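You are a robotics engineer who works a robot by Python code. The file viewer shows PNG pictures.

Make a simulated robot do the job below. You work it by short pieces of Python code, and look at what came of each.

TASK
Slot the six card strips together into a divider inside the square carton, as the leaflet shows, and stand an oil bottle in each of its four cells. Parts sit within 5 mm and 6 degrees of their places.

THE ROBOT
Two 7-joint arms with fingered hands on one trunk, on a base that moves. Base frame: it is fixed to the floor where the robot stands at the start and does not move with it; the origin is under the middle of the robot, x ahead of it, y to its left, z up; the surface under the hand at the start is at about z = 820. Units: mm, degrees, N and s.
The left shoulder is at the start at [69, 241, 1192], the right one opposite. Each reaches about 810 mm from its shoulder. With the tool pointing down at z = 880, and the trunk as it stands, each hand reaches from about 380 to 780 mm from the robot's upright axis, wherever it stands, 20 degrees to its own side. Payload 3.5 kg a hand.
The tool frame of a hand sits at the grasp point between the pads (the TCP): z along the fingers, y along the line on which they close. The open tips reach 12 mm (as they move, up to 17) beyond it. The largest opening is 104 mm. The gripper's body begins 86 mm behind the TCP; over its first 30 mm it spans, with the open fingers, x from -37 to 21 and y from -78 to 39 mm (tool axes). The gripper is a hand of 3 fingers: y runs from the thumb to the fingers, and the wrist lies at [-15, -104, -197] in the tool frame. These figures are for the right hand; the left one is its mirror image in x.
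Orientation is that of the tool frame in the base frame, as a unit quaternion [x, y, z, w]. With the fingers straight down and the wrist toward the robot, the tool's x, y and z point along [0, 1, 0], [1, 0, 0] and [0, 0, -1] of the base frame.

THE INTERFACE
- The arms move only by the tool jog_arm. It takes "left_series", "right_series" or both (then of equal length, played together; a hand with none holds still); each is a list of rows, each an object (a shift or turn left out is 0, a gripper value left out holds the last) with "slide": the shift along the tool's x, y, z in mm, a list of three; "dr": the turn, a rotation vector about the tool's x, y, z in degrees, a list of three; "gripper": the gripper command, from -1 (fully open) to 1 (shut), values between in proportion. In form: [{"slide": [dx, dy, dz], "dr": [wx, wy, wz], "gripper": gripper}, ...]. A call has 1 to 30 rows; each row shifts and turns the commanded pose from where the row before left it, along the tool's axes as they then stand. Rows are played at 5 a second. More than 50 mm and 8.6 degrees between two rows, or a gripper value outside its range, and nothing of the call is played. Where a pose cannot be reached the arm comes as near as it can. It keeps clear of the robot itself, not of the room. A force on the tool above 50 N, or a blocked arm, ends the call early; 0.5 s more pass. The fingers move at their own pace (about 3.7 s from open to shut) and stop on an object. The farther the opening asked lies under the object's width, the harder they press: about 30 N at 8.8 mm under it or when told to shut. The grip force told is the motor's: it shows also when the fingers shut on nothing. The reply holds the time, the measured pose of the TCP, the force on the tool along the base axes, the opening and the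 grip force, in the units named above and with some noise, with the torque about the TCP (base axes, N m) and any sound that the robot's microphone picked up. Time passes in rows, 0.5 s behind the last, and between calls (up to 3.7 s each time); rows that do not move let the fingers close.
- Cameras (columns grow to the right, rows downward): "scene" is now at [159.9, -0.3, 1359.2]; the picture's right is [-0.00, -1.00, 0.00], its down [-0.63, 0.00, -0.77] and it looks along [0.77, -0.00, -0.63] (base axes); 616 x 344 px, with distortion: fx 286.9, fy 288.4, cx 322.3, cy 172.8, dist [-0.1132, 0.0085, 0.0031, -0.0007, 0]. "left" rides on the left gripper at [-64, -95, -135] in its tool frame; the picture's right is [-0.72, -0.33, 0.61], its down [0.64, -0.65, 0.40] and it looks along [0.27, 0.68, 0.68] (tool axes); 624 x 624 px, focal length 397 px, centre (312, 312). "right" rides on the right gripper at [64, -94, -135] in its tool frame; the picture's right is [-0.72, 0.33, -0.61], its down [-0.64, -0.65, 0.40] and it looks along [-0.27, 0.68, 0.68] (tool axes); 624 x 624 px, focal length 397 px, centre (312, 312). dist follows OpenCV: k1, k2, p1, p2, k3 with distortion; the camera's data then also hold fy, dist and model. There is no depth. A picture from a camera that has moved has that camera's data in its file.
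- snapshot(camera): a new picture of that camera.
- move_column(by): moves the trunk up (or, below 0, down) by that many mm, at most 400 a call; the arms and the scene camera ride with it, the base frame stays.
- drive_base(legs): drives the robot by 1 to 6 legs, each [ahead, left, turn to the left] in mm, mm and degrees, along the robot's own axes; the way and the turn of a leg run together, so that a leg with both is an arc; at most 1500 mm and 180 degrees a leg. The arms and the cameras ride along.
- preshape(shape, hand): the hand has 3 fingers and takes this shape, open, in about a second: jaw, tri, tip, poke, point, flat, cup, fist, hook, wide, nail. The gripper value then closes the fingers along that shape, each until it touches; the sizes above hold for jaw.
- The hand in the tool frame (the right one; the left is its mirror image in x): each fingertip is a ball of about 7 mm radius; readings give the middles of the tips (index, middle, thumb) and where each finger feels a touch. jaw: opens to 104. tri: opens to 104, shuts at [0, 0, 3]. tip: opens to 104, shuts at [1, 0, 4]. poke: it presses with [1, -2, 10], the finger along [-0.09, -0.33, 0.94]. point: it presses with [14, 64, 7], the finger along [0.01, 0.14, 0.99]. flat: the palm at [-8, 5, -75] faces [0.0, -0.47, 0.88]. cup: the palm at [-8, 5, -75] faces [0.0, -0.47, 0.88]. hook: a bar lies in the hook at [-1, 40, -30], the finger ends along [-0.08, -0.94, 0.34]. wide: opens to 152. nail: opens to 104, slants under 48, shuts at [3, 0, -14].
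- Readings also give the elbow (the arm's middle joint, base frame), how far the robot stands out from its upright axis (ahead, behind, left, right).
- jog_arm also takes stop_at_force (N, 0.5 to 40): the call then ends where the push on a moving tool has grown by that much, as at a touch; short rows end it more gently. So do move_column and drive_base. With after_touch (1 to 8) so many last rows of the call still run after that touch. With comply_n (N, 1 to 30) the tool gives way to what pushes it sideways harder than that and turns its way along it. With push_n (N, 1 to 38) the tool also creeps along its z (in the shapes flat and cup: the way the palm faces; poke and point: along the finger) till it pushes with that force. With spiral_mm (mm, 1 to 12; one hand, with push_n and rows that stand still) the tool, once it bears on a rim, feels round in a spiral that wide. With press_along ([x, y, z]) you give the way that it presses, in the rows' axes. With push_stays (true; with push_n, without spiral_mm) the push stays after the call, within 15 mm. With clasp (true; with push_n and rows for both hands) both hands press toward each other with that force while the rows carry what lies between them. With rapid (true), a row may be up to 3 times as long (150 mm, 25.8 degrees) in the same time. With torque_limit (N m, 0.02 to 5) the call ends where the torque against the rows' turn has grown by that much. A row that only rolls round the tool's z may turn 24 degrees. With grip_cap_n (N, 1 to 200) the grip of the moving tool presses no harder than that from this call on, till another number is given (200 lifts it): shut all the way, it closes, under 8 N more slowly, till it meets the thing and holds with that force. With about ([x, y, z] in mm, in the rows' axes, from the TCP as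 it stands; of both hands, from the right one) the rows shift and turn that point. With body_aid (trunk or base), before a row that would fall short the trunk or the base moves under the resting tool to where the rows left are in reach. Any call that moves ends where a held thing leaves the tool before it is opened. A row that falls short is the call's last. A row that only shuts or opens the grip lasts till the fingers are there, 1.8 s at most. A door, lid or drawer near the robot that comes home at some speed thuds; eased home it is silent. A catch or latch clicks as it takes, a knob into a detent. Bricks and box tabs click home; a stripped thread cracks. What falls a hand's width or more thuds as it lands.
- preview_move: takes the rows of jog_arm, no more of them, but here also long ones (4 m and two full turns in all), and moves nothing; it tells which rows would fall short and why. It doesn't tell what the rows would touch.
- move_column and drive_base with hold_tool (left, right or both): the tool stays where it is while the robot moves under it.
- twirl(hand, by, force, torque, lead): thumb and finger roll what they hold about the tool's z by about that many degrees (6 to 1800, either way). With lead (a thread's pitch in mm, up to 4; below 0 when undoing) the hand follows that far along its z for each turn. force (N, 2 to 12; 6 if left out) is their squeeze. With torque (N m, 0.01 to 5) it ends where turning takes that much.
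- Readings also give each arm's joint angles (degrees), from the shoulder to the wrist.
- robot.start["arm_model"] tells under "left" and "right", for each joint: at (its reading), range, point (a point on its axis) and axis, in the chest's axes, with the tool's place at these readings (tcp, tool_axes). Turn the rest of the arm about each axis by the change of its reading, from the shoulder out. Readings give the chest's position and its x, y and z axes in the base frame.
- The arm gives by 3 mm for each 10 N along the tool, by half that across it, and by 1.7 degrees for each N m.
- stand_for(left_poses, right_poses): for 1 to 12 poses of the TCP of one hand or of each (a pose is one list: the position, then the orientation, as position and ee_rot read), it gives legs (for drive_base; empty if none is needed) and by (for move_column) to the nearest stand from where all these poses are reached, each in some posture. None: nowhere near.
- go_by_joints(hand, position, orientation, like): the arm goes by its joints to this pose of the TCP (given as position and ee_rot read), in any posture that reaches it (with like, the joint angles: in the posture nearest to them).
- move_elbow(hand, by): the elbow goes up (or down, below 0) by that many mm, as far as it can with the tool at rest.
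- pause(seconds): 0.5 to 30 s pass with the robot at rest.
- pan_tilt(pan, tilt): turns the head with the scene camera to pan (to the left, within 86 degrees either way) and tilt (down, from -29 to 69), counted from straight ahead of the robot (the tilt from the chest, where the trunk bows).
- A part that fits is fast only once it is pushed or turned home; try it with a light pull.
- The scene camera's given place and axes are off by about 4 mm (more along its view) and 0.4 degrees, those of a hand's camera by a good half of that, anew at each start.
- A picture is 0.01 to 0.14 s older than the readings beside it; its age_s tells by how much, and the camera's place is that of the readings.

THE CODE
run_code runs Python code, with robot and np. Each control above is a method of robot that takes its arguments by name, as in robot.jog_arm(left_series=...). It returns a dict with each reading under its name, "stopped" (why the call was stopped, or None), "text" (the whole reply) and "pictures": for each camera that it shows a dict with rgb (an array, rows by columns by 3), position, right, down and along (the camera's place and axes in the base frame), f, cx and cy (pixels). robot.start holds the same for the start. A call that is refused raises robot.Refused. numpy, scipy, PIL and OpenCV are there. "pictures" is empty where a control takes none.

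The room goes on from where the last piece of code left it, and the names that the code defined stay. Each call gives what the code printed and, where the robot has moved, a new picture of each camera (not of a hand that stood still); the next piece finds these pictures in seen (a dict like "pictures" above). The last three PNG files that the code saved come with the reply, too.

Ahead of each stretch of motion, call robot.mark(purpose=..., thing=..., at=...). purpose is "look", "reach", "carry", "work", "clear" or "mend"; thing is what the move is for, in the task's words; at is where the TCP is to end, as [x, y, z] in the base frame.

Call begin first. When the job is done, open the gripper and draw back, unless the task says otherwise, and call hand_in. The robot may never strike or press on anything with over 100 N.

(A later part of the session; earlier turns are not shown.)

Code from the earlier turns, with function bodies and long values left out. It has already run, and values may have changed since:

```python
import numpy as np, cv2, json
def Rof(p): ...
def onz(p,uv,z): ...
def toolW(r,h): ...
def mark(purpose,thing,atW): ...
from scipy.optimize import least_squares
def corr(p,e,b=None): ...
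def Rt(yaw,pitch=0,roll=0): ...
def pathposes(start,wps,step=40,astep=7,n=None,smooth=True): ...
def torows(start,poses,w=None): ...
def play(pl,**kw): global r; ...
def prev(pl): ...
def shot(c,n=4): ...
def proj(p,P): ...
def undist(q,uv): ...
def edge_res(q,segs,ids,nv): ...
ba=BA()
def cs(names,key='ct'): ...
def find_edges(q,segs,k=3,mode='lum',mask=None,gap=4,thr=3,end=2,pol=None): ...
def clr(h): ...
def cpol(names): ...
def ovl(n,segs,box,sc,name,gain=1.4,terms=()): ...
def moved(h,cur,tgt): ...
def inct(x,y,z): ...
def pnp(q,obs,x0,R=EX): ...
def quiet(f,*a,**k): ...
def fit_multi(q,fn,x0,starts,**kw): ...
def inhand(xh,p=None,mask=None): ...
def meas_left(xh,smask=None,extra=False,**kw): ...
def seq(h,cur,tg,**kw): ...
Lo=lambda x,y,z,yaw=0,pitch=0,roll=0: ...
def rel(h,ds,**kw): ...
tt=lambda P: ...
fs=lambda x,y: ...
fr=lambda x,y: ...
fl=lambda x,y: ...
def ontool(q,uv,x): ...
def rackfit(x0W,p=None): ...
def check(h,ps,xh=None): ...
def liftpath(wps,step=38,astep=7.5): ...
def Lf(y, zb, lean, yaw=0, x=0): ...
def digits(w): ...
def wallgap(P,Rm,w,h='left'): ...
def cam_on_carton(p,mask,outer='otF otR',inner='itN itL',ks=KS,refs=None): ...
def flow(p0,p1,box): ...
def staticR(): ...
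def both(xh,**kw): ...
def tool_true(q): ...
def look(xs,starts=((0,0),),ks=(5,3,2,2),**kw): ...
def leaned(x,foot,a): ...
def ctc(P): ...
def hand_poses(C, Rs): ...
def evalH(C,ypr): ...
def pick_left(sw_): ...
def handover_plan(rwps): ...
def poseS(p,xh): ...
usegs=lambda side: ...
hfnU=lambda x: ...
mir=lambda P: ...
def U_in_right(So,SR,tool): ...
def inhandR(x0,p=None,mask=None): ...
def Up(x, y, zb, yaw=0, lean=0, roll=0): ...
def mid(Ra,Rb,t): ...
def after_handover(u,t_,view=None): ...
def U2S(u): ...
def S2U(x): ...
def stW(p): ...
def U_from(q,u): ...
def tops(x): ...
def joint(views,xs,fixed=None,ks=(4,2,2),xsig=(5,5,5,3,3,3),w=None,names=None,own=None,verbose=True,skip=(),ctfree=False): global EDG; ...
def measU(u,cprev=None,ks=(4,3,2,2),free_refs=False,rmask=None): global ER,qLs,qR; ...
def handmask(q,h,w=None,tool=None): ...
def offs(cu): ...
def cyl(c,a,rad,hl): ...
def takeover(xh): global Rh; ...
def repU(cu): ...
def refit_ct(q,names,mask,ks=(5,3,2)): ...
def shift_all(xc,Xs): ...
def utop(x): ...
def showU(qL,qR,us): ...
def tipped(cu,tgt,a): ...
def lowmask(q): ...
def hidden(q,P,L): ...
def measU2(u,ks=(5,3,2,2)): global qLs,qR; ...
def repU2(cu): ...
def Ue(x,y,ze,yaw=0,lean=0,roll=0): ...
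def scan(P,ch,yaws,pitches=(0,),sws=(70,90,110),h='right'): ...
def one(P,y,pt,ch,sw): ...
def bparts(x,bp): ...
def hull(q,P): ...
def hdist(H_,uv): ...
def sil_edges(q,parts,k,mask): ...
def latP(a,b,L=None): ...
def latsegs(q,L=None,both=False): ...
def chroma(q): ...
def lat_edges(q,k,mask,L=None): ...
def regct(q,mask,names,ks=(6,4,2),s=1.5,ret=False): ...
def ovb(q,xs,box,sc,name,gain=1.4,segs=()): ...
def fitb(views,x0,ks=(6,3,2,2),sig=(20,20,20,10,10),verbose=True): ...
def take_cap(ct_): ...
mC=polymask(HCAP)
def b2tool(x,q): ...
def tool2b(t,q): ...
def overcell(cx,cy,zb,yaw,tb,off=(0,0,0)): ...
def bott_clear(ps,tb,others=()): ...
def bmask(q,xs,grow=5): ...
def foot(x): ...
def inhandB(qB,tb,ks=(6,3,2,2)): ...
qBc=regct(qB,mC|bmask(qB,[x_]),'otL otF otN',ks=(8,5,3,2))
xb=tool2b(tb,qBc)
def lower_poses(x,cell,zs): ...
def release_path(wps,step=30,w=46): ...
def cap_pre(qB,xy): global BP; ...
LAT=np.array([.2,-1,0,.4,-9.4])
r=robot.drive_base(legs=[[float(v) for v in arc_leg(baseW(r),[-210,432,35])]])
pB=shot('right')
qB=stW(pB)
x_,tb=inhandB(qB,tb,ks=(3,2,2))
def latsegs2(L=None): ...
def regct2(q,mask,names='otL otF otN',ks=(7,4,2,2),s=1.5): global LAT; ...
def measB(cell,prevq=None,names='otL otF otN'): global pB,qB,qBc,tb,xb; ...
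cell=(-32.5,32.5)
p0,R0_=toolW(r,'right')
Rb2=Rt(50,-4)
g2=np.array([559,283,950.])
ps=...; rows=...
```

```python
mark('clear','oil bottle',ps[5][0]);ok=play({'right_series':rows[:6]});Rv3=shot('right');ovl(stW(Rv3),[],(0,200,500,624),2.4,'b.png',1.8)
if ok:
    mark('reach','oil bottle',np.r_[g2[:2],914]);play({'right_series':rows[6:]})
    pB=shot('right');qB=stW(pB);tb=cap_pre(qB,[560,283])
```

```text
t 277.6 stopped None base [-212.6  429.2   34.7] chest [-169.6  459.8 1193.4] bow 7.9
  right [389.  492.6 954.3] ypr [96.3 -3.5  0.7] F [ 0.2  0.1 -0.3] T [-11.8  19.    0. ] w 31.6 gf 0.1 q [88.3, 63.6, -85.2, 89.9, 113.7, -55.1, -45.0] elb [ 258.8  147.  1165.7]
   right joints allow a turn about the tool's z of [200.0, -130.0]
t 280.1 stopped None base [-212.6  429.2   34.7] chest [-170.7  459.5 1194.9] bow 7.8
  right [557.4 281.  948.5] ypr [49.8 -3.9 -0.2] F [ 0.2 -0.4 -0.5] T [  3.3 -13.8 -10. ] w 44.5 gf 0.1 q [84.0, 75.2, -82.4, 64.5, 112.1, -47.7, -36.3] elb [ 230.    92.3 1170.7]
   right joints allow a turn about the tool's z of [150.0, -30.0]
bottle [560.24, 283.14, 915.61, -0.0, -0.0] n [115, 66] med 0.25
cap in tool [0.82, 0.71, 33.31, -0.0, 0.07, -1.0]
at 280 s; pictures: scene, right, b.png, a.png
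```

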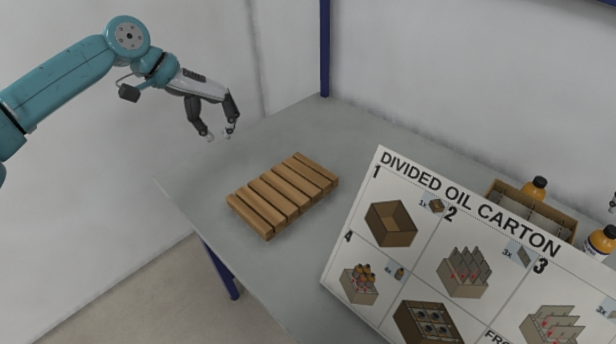

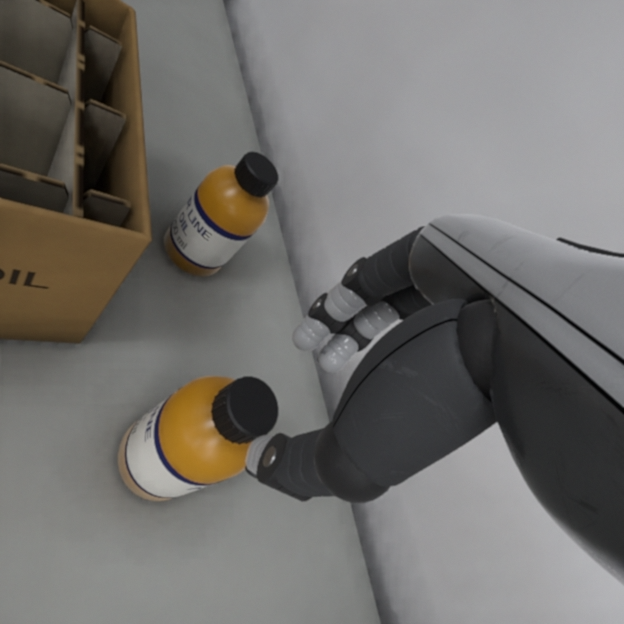

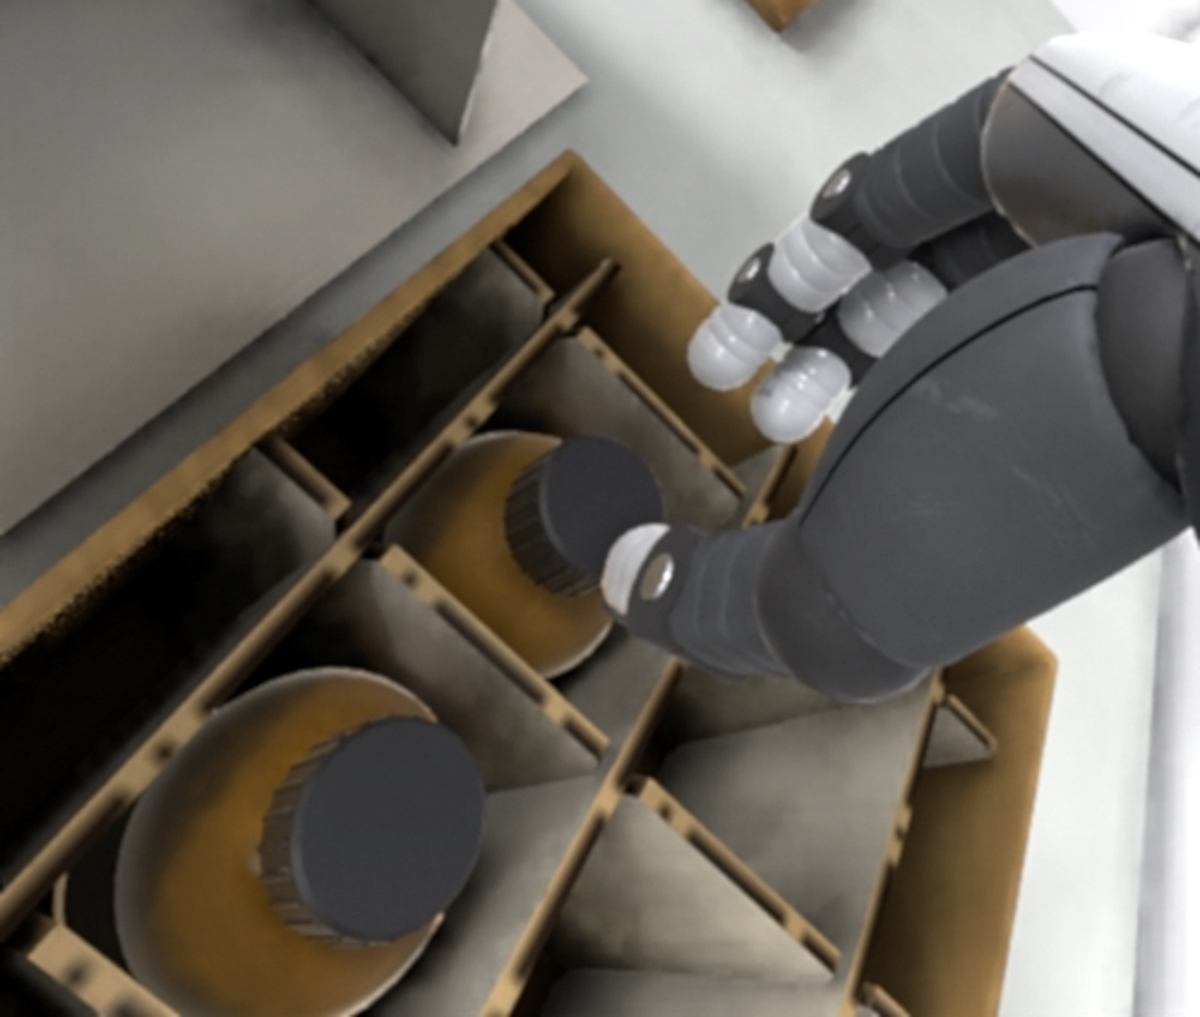

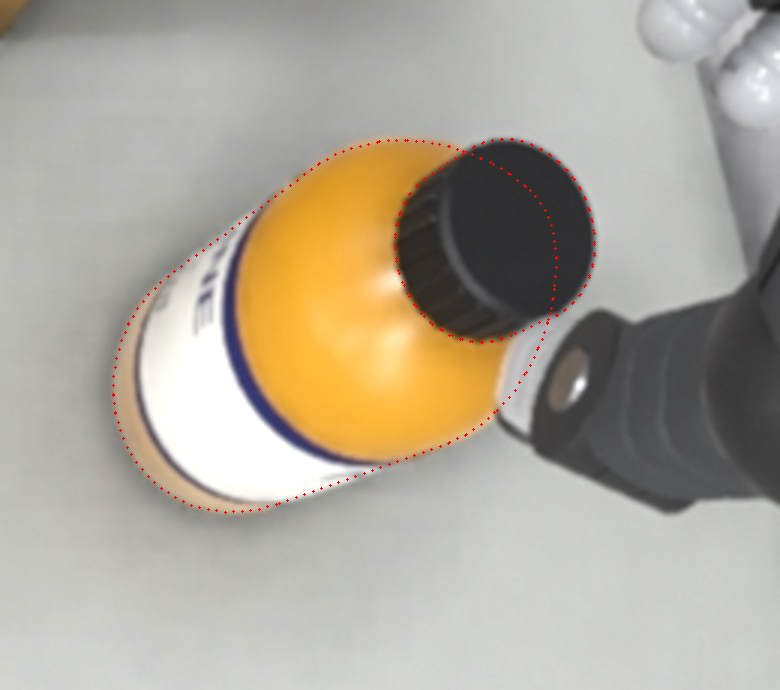

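```python
take_cap(tb[:3])
pB=shot('right');qB=stW(pB);x_,tb=inhandB(qB,np.array([-.5,-1.5,-4.5,0,.07,-1]),ks=(3,2,2));print(tb.round(3).tolist());ovb(qB,[x_],(100,330,360,530),3,'a.png',1.5)
cell=(32.5,-32.5);p0,R0_=toolW(r,'right');zpick=p0[2];T=overcell(*cell,4,52,tb,(4,1.5,-2))
ps=[(p0+[0,0,z],R0_) for z in(3,10,24,46)]
ps+=pathposes(ps[-1],[(p0+[-3,5,120],R0_),(np.array([520,340,1066.]),mid(R0_,T[1],.5)),(T[0]+[9,-12,22],T[1]),T],step=26)
c=check('right',ps+[(T[0]-[0,0,123],T[1])]);c2=bott_clear(ps,tb,('b1',));pl={'right_series':torows((p0,R0_),ps)};prev(pl)
```

```text
t 282.0 stopped None base [-212.6  429.2   34.7] chest [-170.7  459.5 1194.9] bow 7.8
  right [558.  284.1 913.5] ypr [49.8 -3.9 -0.2] F [ 1.  -0.5  0. ] T [  3.3 -13.8  10. ] w 44.5 gf 0.1 q [78.8, 73.4, -82.2, 62.6, 115.0, -43.2, -39.5] elb [ 232.   104.2 1159.2]
   right joints allow a turn about the tool's z of [10.0, -30.0]
t 284.2 stopped None base [-212.6  429.2   34.7] chest [-170.7  459.6 1194.9] bow 7.8
  right [558.1 284.1 913.7] ypr [49.8 -3.9 -0.2] F [-0.2  0.6  0. ] T [  2.   22.3 -20. ] w 21.8 gf 12.7 q [78.9, 73.4, -82.2, 62.6, 114.9, -43.2, -39.4] elb [ 233.9  103.7 1159.3]
   left_mean force [-0.15, 0.08, 0.18]
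   right_mean force [0.18, 0.25, 0.02]
   right_touch [[6.1, 13.1, 3.9], [-8.2, 12.0, 3.2], [0.1, -15.2, 3.4]]
   right joints allow a turn about the tool's z of [10.0, -30.0]
  tips [[7.7, 17.0, 4.4], [-10.7, 15.7, 2.9], [-0.2, -20.1, 3.5]]
bottle [558.89, 283.6, 916.4, -0.09, 0.22] n [129, 27] med 0.27
[-0.617, -0.912, -4.458, -0.005, 0.07, -0.998]
leaflet clearance [153, 155, 159, 164, 166, 169, 171, 173, 175, 174, 166, 156, 145, 133, 119, 108, 54] joint margin [49, 50, 51, 53, 54, 57, 57, 55, 54, 53, 53, 54, 51, 47, 44, 42, 45] end swivel 96
bottle clearance [64, 64, 64, 64, 63, 61, 57, 46, 28, 26, 30, 30, 29, 25, 15, 5]
every row is in reach
right fingertips at the last pose, as now bent (base frame): [[1503.0, -34.0, 1036.0], [1499.0, -52.0, 1037.0], [1465.0, -37.0, 1035.0]]
at 284 s; pictures: scene, right, a.png
```

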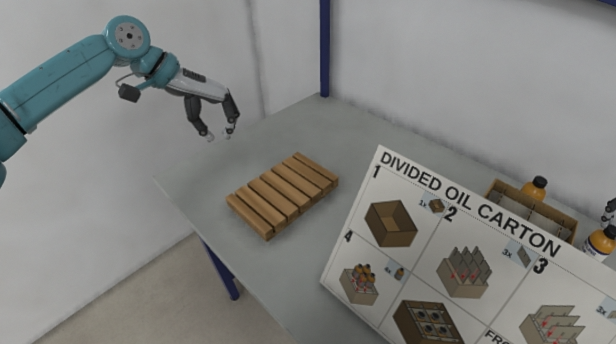

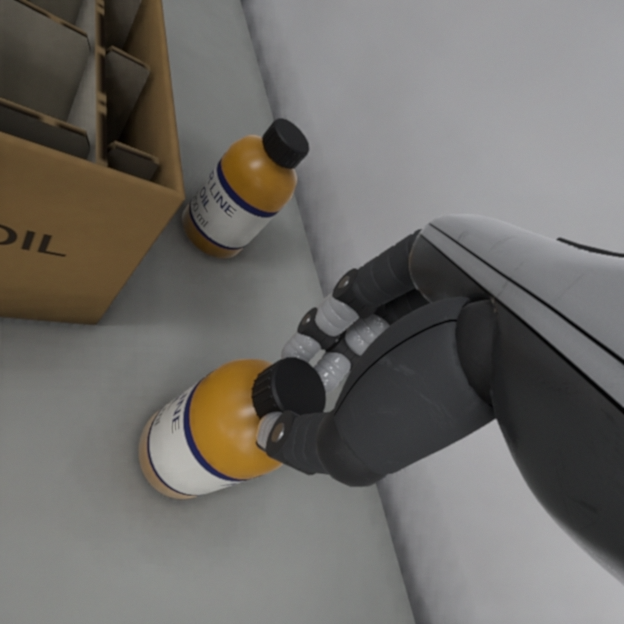

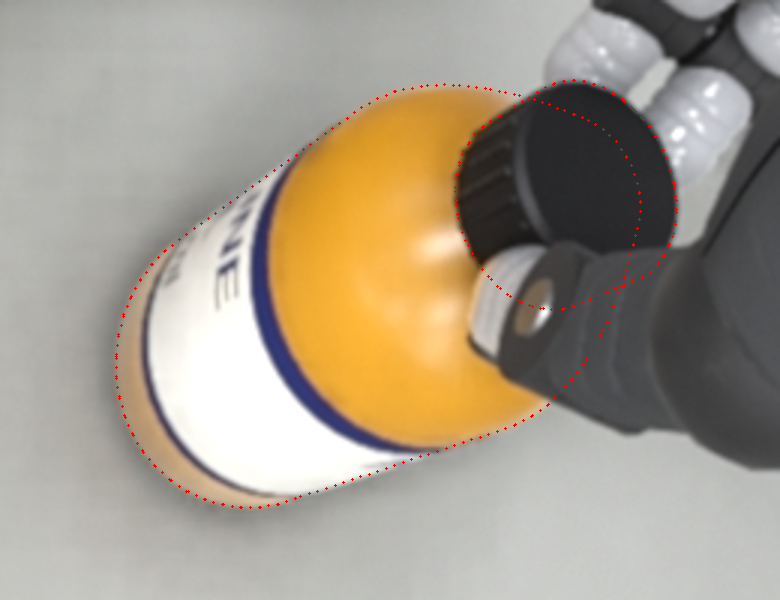

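```python
mark('carry','oil bottle',T[0]-[0,0,122]);play(pl);measB(cell)
```

```text
t 287.9 stopped None base [-212.6  429.2   34.7] chest [-170.4  458.9 1193.1] bow 7.9
  right [ 451.8  427.8 1039.2] ypr [52.2 -3.9  0.1] F [ 0.1  0.5 -0.5] T [ 21.   34.1 -10. ] w 21.0 gf 15.0 q [100.9, 75.1, -86.4, 100.9, 85.4, -55.8, 10.3] elb [ 229.4  100.5 1196. ]
   right_touch [[4.4, 13.6, 4.3], [-8.3, 11.7, 3.2], [-0.2, -14.8, 2.6]]
   right joints allow a turn about the tool's z of [190.0, -100.0]
bottle [451.85, 425.88, 1043.62, 1.02, 0.62] n [133, 29] med 0.26
view [0.51, -0.93, 7.15, 0.14, 0.01, -0.2] lattice [-0.53, -0.09, 0.49, 0.07, -9.4] n 291 73 med 0.27
top [ 33.5 -30.1 115.3] foot [ 32.4 -28.2   2.4] cell [ 32.3 -32.5  -9.4] true-reported [ 5.8  3.7 -3.6]
at 288 s; pictures: scene, right, a.png
```

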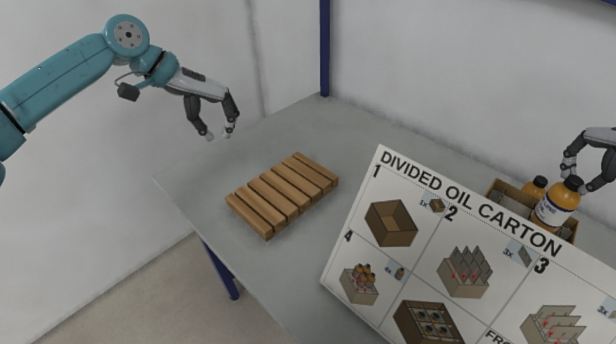

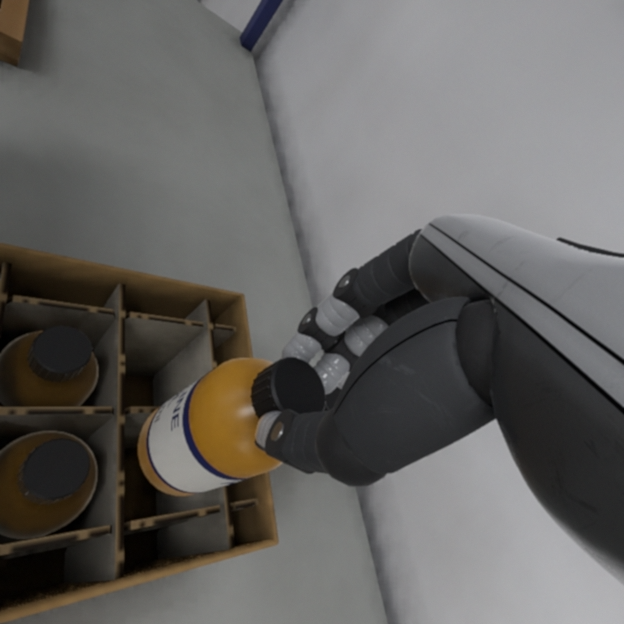

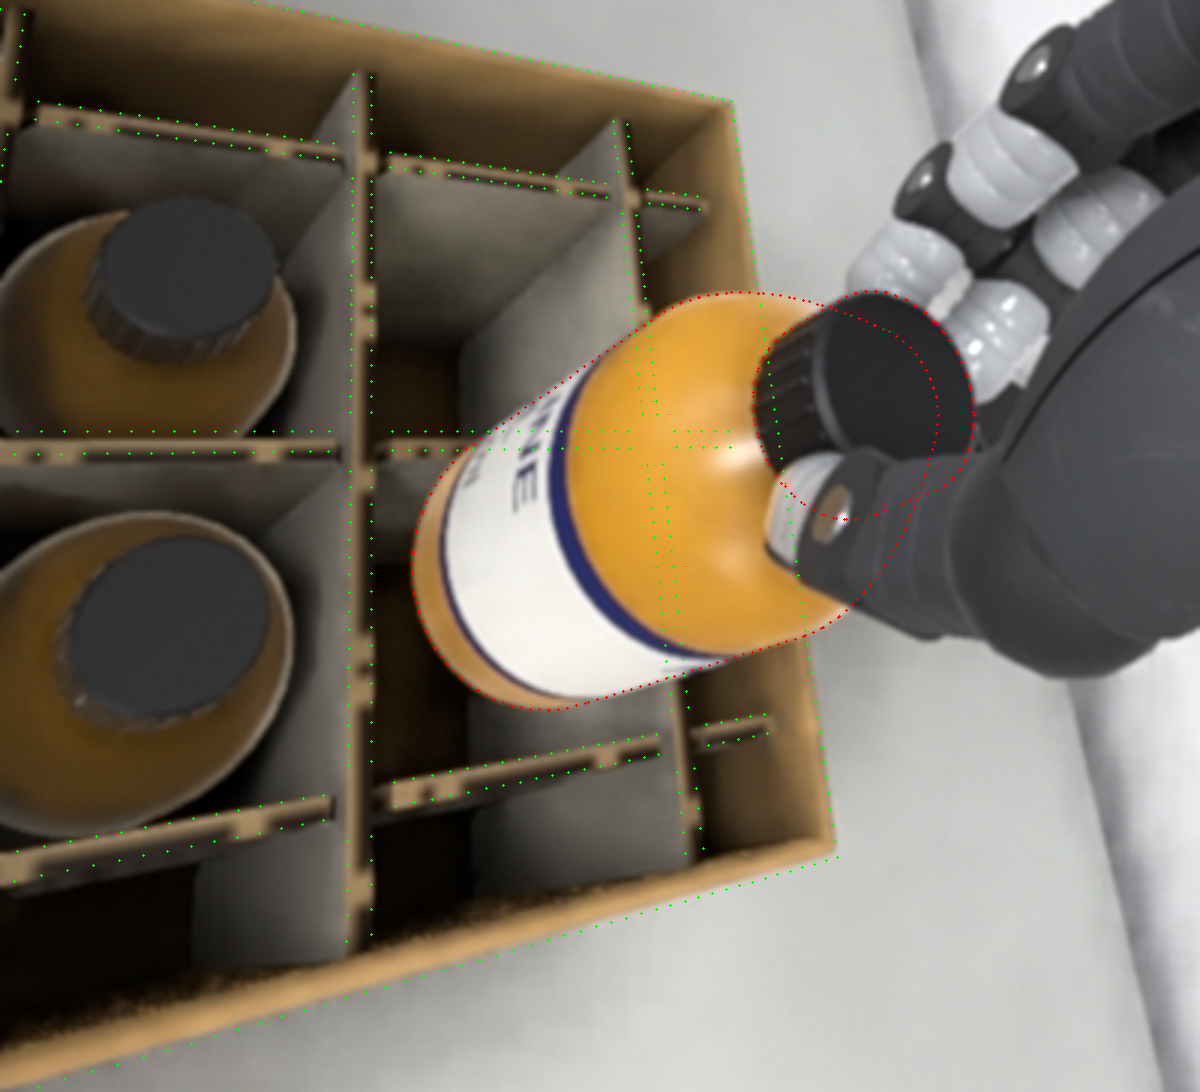

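```python
q0=dict(qB);q0['position']=qB['position']+[3,2,-1]
qBc=regct2(q0,mC|bmask(qB,[tool2b(tb,qB)]),'otL otF otR',ks=(7,5,4,3,3));xb=tool2b(tb,qBc)
print('top',ctc(xb[:3]),'foot',ctc(foot(xb)),'cell',ctc(latP(*cell)),'true-reported',tool_true(qBc)[0]-pB['tool'][0])
ovb(qBc,[xb],(0,230,330,624),3.4,'a.png',1.5,list(latsegs2()[0])+cs('otL otF otN otR')(ba.v))
```

```text
view [-0.29, -0.7, 2.54, -0.02, -0.02, -0.25] lattice [-0.96, -0.62, 0.48, 0.29, -9.4] n 348 127 med 0.29
top [ 32.8 -30.6 116.4] foot [ 31.7 -28.9   3.5] cell [ 31.8 -33.   -9.4] true-reported [ 5.2  3.2 -2.5]
at 288 s; pictures: a.png
```

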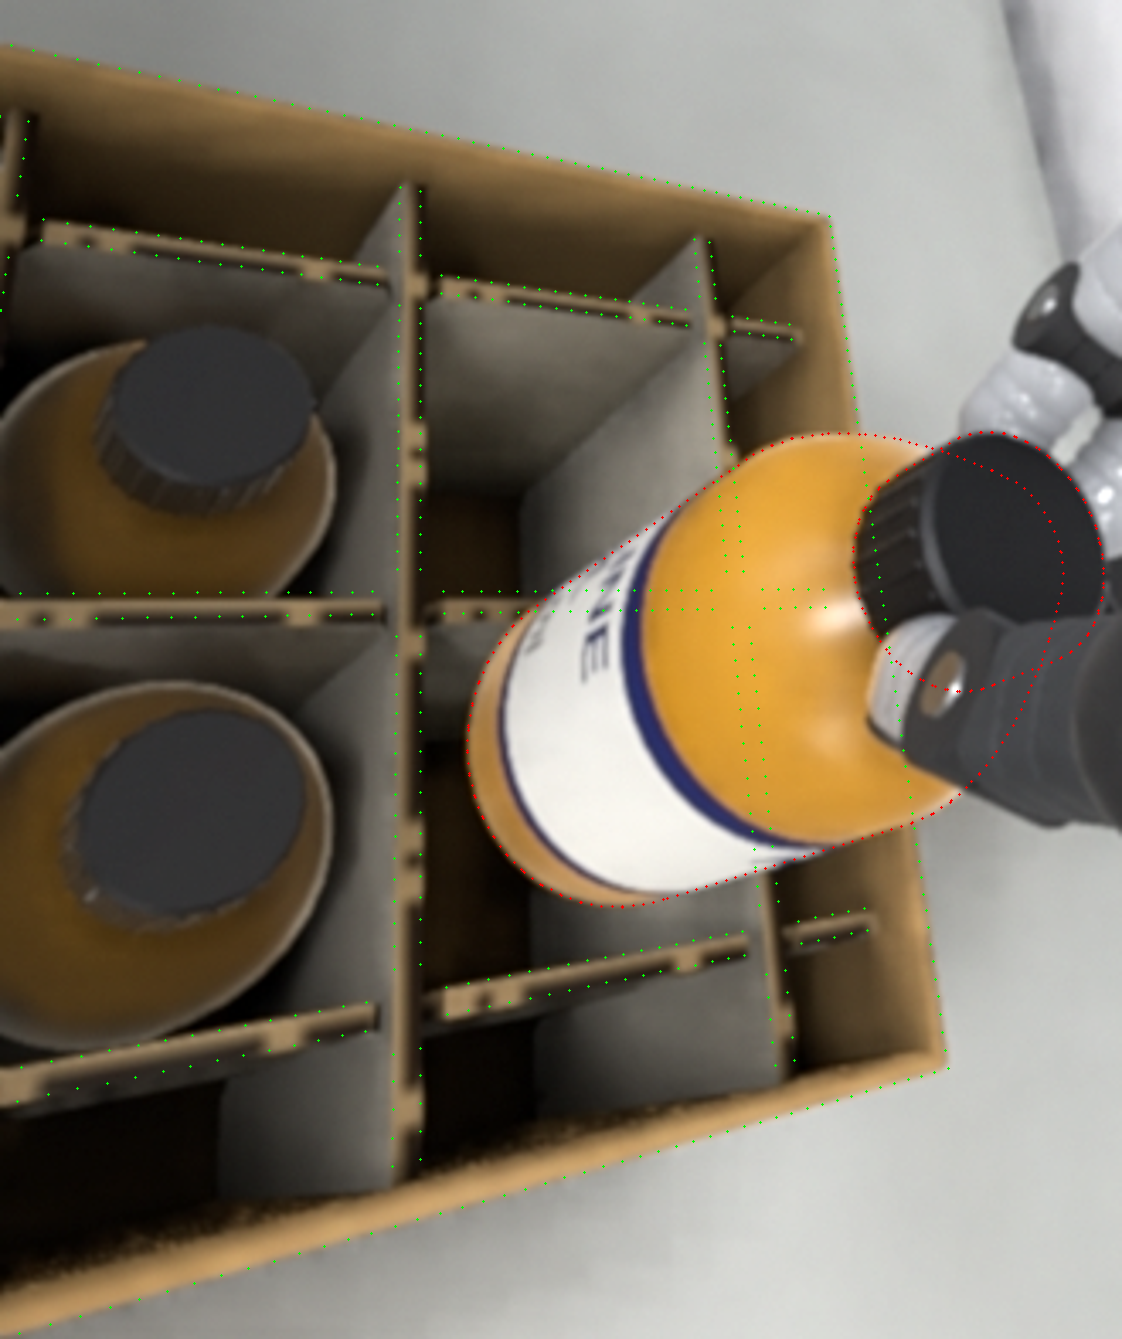

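```python
ps=lower_poses(xb,(32.5,-33.3),(1,-6,-16,-35,-60,-85,-108,-119.5));print(ps[-1][0],zpick+4.7)
play({'right_series':torows(toolW(r,'right'),ps)},stop_at_force=2);clr('right');print(r['right_fingertips'])
p0,R0_=toolW(r,'right');Rb1=Rt(35,-4);g1=np.array([604.5,459,950.])
ps,rows=release_path([(p0+[30,6,58],mid(R0_,Rb1,.2)),(np.array([550,448,980.]),mid(R0_,Rb1,.7)),(g1+[-12,-2,18],mid(R0_,Rb1,.95)),(g1,Rb1)],step=30)
check('right',ps+[(g1-[0,0,37],Rb1),(g1+[0,0,110],Rb1)]);prev({'right_series':rows})
```

```text
[450.8 424.6 916.1] 918.4000000000001
t 293.8 stopped stopped in row 8 (right hand): the force on the tool changed by as much as was asked; the commanded pose now lies on the row's line, as far along as the tool got base [-212.6  429.2   34.7] chest [-170.5  459.  1193.1] bow 7.9
  right [450.3 423.7 917.1] ypr [52.  -3.6 -0.8] F [-0.   1.1 -1.7] T [-10.5 -17.   10. ] w 21.2 gf 15.0 q [86.2, 74.2, -91.3, 100.0, 74.2, -38.4, 14.5] elb [ 230.9   98.9 1167.7]
   right_touch [[5.1, 12.4, 3.4], [-7.2, 12.3, 2.7], [0.4, -15.4, 3.2]]
   right joints allow a turn about the tool's z of [170.0, -110.0]
   stopped in row 8 (right hand) the force on the tool changed by as much as was asked; the commanded pose now lies on the row's line, as far along as the tool got
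right swivel 96.2 {'upper': 158, 'fore': 66, 'wrist': 80, 'hand': 98, 'cam': 51, 'fing': 152}
[[7.7, 17.0, 4.4], [-10.1, 16.2, 4.3], [-0.8, -20.2, 2.6]]
leaflet clearance [51, 50, 50, 49, 49, 52, 66, 92, 106, 105, 98, 79, 68, 53, 104] joint margin [43, 43, 43, 43, 42, 42, 44, 51, 58, 59, 59, 54, 49, 47, 49] end swivel 84
every row is in reach
right fingertips at the last pose, as now bent (base frame): [[1611.0, -153.0, 947.0], [1603.0, -169.0, 947.0], [1574.0, -144.0, 946.0]]
at 294 s; pictures: scene, right
```

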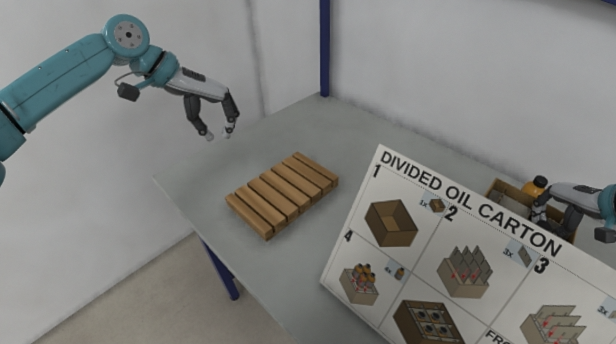

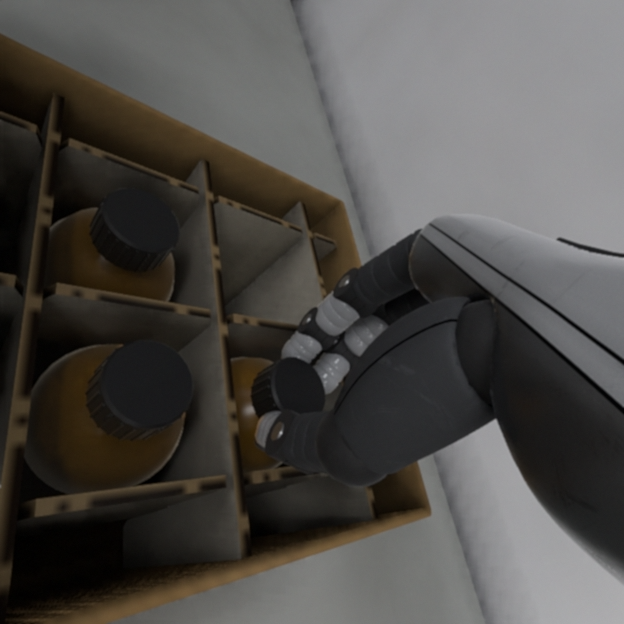

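```python
wx=[onz(qBc,np.array(uv,float),801) for uv in((256,60),(298,270),(370,550))];print(wx)
if min(np.ravel(w_)[0] for w_ in wx)>685:
    mark('clear','oil bottle',ps[5][0]);ok=play({'right_series':rows[:6]});Rv4=shot('right');ovl(stW(Rv4),[],(0,100,500,624),2.2,'b.png',1.8)
    if ok:
        mark('reach','oil bottle',np.r_[g1[:2],914]);play({'right_series':rows[6:]});clr('right')
        pB=shot('right');qB=stW(pB);tb=cap_pre(qB,[606,460])
```

```text
[array([ 736.1, 1225.1,  801. ]), array([715.6, 697. , 801. ]), array([726.1, 319.9, 801. ])]
t 296.4 stopped None base [-212.6  429.2   34.7] chest [-170.4  458.9 1193.1] bow 7.9
  right [449.8 424.8 954.8] ypr [52.  -3.6 -0.8] F [ 0.3  0.2 -0.2] T [ 10.5  17.  -10. ] w 30.0 gf 0.2 q [89.4, 75.6, -88.3, 102.0, 77.2, -44.2, 13.2] elb [ 227.6   95.  1176.8]
   right joints allow a turn about the tool's z of [180.0, -120.0]
t 298.1 stopped None base [-212.6  429.2   34.7] chest [-169.9  459.5 1191.3] bow 8.0
  right [603.6 460.4 950.3] ypr [35.1 -3.9  0.1] F [-0.3  0.3 -0.1] T [-30.8   7.2   0. ] w 43.6 gf 0.0 q [90.6, 48.2, -85.8, 52.3, 83.6, -45.2, 5.1] elb [ 279.6  228.6 1163.9]
   right joints allow a turn about the tool's z of [80.0, -20.0]
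right swivel 89.1 {'upper': 67, 'fore': 74, 'wrist': 216, 'hand': 229, 'cam': 196, 'fing': 282}
bottle [605.06, 459.46, 914.53, 0.0, 0.0] n [119, 61] med 0.25
cap in tool [-2.23, -2.41, 34.93, 0.0, 0.06, -1.0]
at 298 s; pictures: scene, right, b.png, a.png
```

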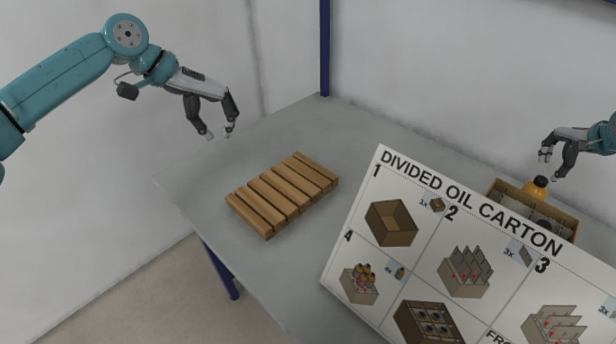

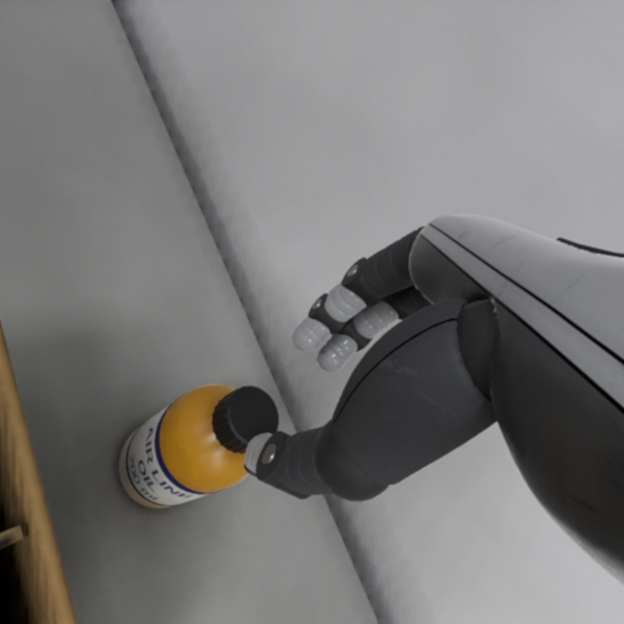

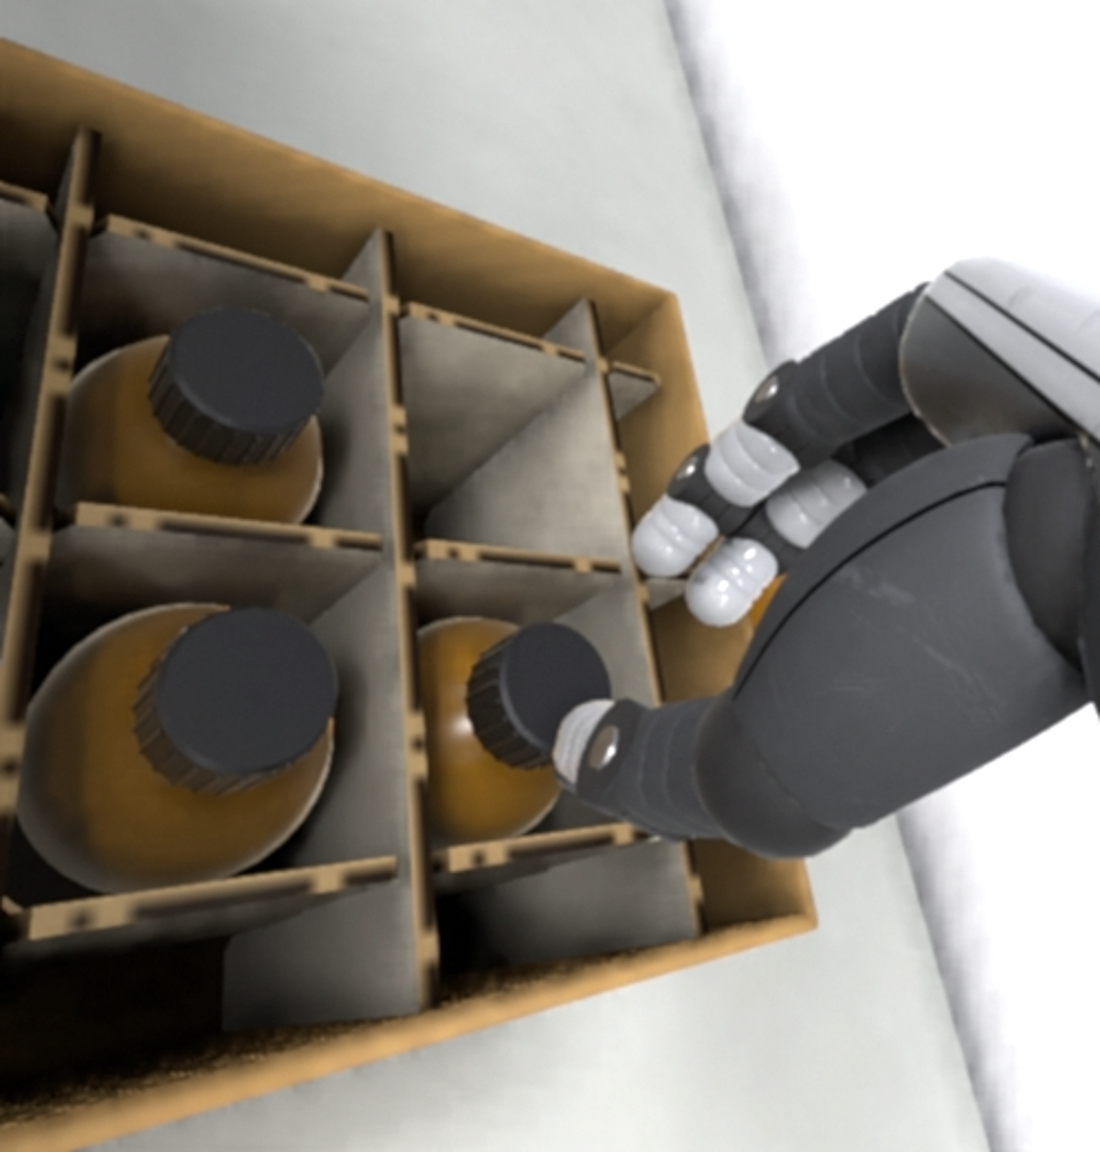

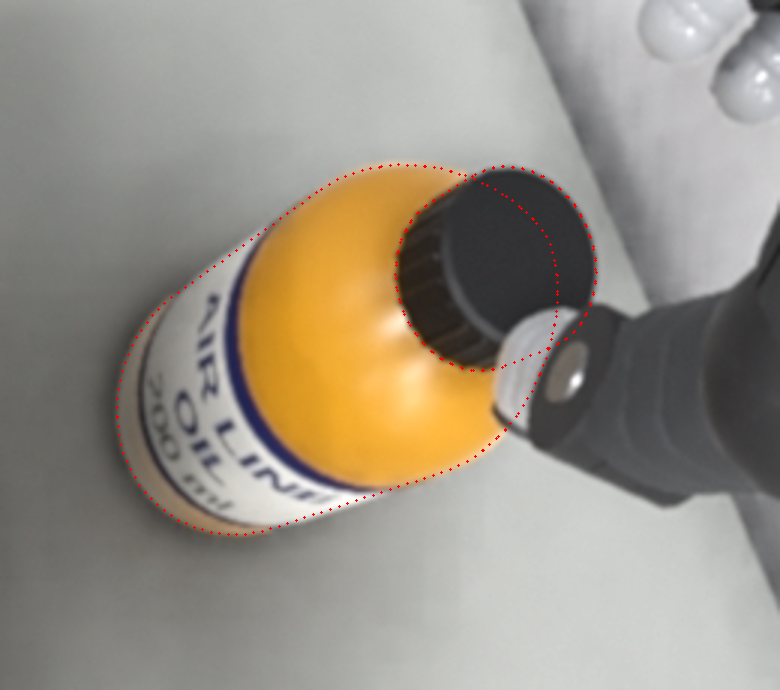

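```python
take_cap(tb[:3]);clr('right')
pB=shot('right');qB=stW(pB);x_,tb=inhandB(qB,np.array([-.5,-1.5,-4.5,0,.07,-1]),ks=(3,2,2));print(tb.round(3).tolist());ovb(qB,[x_],(100,330,360,530),3,'a.png',1.5)
cell=(32.5,32.5);p0,R0_=toolW(r,'right');zpick=p0[2];T=overcell(*cell,4,45,tb,(5,3.5,-2.5))
ps=[(p0+[0,0,z],R0_) for z in(3,10,24,46,72)]
ps+=pathposes(ps[-1],[(p0+[-4,1,128],R0_),(np.array([545,470,1066.]),mid(R0_,T[1],.4)),(T[0]+[16,-3,22],T[1]),T],step=26)
c=check('right',ps+[(T[0]-[0,0,123],T[1])]);c2=bott_clear(ps,tb);pl={'right_series':torows((p0,R0_),ps)};prev(pl)
```

```text
t 300.2 stopped None base [-212.6  429.2   34.7] chest [-170.   459.5 1191.3] bow 8.0
  right [603.5 459.5 912.9] ypr [35.1 -3.8 -0. ] F [0.2 0.2 0.2] T [ 25.6 -15.7   0. ] w 43.6 gf 0.1 q [86.1, 46.8, -85.0, 49.8, 83.7, -41.0, 3.7] elb [ 280.   235.9 1142.5]
   right joints allow a turn about the tool's z of [70.0, -20.0]
t 302.3 stopped None base [-212.6  429.2   34.7] chest [-169.9  459.6 1191.3] bow 8.0
  right [603.5 459.6 912.7] ypr [35.1 -3.8 -0. ] F [ 0.5  1.  -0.6] T [ 15.1 -32.8 -20. ] w 21.6 gf 12.5 q [86.1, 46.8, -85.0, 49.8, 83.7, -41.0, 3.7] elb [ 278.8  237.1 1143.6]
   left_mean force [0.06, -0.22, -0.1]
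   right_mean force [0.08, -0.05, 0.15]
   right_touch [[5.8, 13.4, 4.2], [-7.7, 10.3, 3.0], [0.2, -16.9, 3.1]]
   right joints allow a turn about the tool's z of [70.0, -20.0]
  tips [[5.3, 16.6, 3.7], [-10.6, 14.6, 2.7], [0.5, -20.4, 2.1]]
right swivel 90.1 {'upper': 51, 'fore': 56, 'wrist': 208, 'hand': 221, 'cam': 196, 'fing': 289}
bottle [605.39, 459.19, 917.64, -0.06, 0.18] n [128, 31] med 0.3
[-0.524, -1.802, -4.519, -0.003, 0.069, -0.998]
leaflet clearance [53, 56, 61, 70, 79, 83, 92, 101, 111, 120, 127, 132, 129, 118, 106, 48] joint margin [48, 48, 49, 50, 51, 52, 53, 56, 56, 55, 54, 54, 51, 46, 43, 45] end swivel 94
bottle clearance [56, 56, 56, 56, 56, 55, 52, 43, 24, 28, 31, 30, 26, 16, 6]
every row is in reach
right fingertips at the last pose, as now bent (base frame): [[1556.0, -6.0, 1037.0], [1551.0, -22.0, 1037.0], [1518.0, -3.0, 1035.0]]
at 302 s; pictures: scene, right, a.png
```

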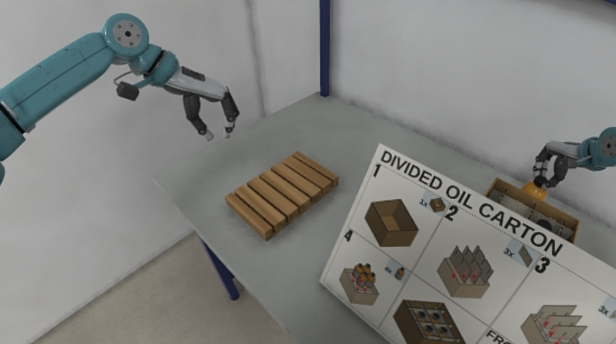

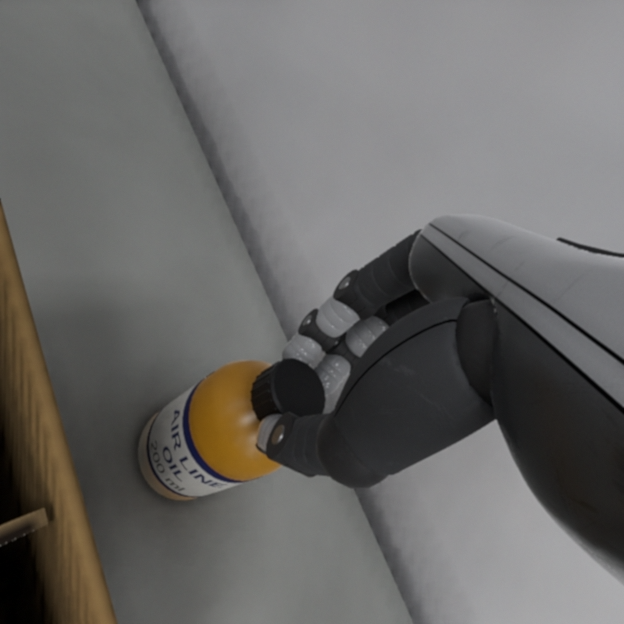

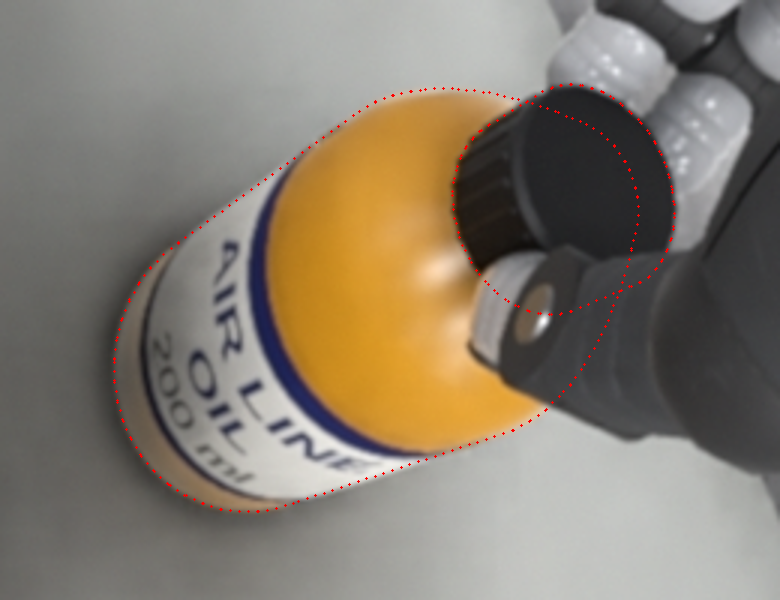

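```python
mark('carry','oil bottle',T[0]-[0,0,122]);play(pl);measB(cell,qBc,'otL otF otR')
```

```text
t 305.8 stopped None base [-212.6  429.2   34.7] chest [-170.2  458.  1192.8] bow 7.9
  right [ 452.3  489.6 1039.3] ypr [44.8 -3.9 -0. ] F [-0.5  0.5 -2.8] T [-3.3 13.8 40. ] w 19.6 gf 15.0 q [100.3, 64.8, -86.0, 100.0, 73.0, -59.0, 29.5] elb [ 260.5  145.6 1199.2]
   right_touch [[5.2, 12.3, 4.1], [-7.2, 10.8, 4.0], [0.2, -16.2, 3.2]]
   right joints allow a turn about the tool's z of [150.0, -100.0]
bottle [456.49, 490.19, 1041.22, -0.39, 0.08] n [132, 30] med 0.25
view [-0.59, -0.04, 0.16, 0.15, 0.08, -0.24] lattice [-0.68, -0.8, 0.26, 0.53, -9.4] n 224 76 med 0.17
top [ 31.7  30.7 116.4] foot [31.9 29.8  3.5] cell [31.7 32.  -9.4] true-reported [ 5.6  3.1 -2.5]
at 306 s; pictures: scene, right, a.png
```

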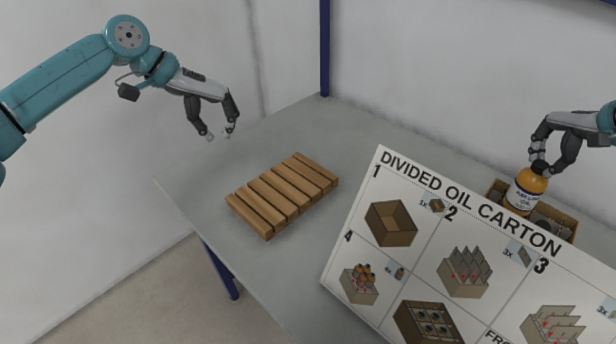

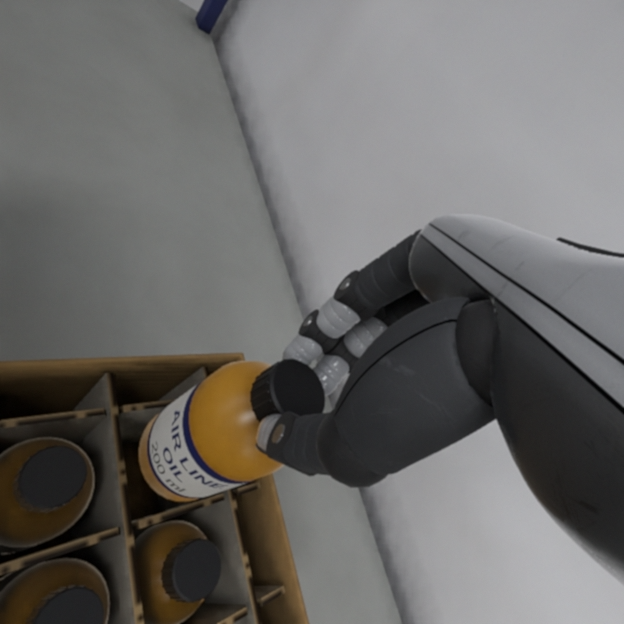

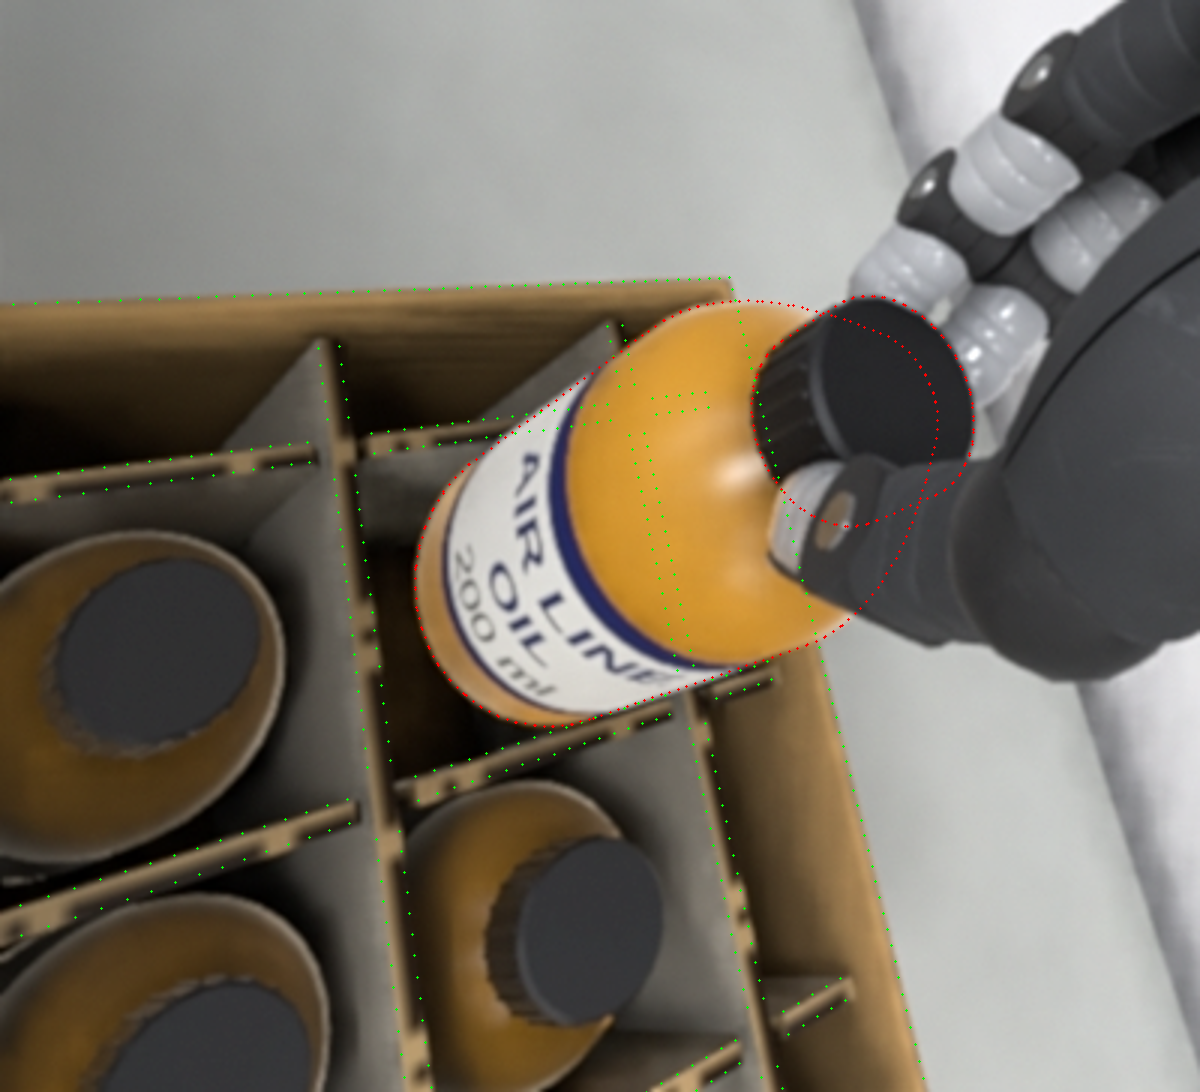

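```python
ps=lower_poses(xb,(32.7,32.7),(1,-6,-16,-35,-60,-85,-108,-120));print(ps[-1][0],zpick+4.7)
play({'right_series':torows(toolW(r,'right'),ps)},stop_at_force=2);clr('right');print(r['right_fingertips'])
p0,R0_=toolW(r,'right');Rend=Rt(60,-4);gend=np.array([455,290,1075.])
ps,rows=release_path([(p0+[0,-20,80],mid(R0_,Rend,.15)),(np.array([452,390,1055.]),mid(R0_,Rend,.6)),(gend,Rend)],step=34,w=70)
check('right',ps);prev({'right_series':rows})
P0_,R0=qBc['tool'];dR=Rend@R0.T;qq=dict(qBc);qq['position']=gend+dR@(qBc['position']-P0_);qq['right'],qq['down'],qq['along']=(dR@Rof(qBc)).T
print(proj(qq,np.array([inct(a,b,0) for a in(-94,94) for b in(-94,94)])))
```

```text
[452.5 491.1 915.8] 917.4000000000001
t 311.1 stopped None base [-212.6  429.2   34.7] chest [-170.2  458.  1193.2] bow 7.9
  right [454.2 492.1 916.9] ypr [44.8 -4.6  0.6] F [ 0.9  0.1 -0.6] T [-47.8  17.7  20. ] w 19.7 gf 15.3 q [86.8, 63.6, -91.4, 97.8, 60.0, -42.9, 36.9] elb [ 262.4  148.4 1159.4]
   right_touch [[5.5, 13.2, 3.8], [-8.4, 10.4, 3.8], [0.7, -16.5, 3.4]]
   right joints allow a turn about the tool's z of [160.0, -100.0]
right swivel 94.3 {'upper': 119, 'fore': 48, 'wrist': 70, 'hand': 89, 'cam': 49, 'fing': 151}
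[[5.3, 16.6, 3.7], [-10.7, 14.7, 4.1], [0.5, -20.4, 2.1]]
leaflet clearance [49, 49, 48, 48, 48, 51, 58, 74, 90, 104, 117, 126, 135, 149, 158] joint margin [46, 46, 45, 45, 44, 44, 43, 43, 42, 42, 43, 44, 46, 49, 48] end swivel 80
every row is in reach
right fingertips at the last pose, as now bent (base frame): [[1386.0, -107.0, 1072.0], [1385.0, -124.0, 1072.0], [1348.0, -114.0, 1070.0]]
[[-57.9 315.8]
 [ 32.8 117.3]
 [233.3 375.5]
 [235.7 213.9]]
at 311 s; pictures: scene, right
```

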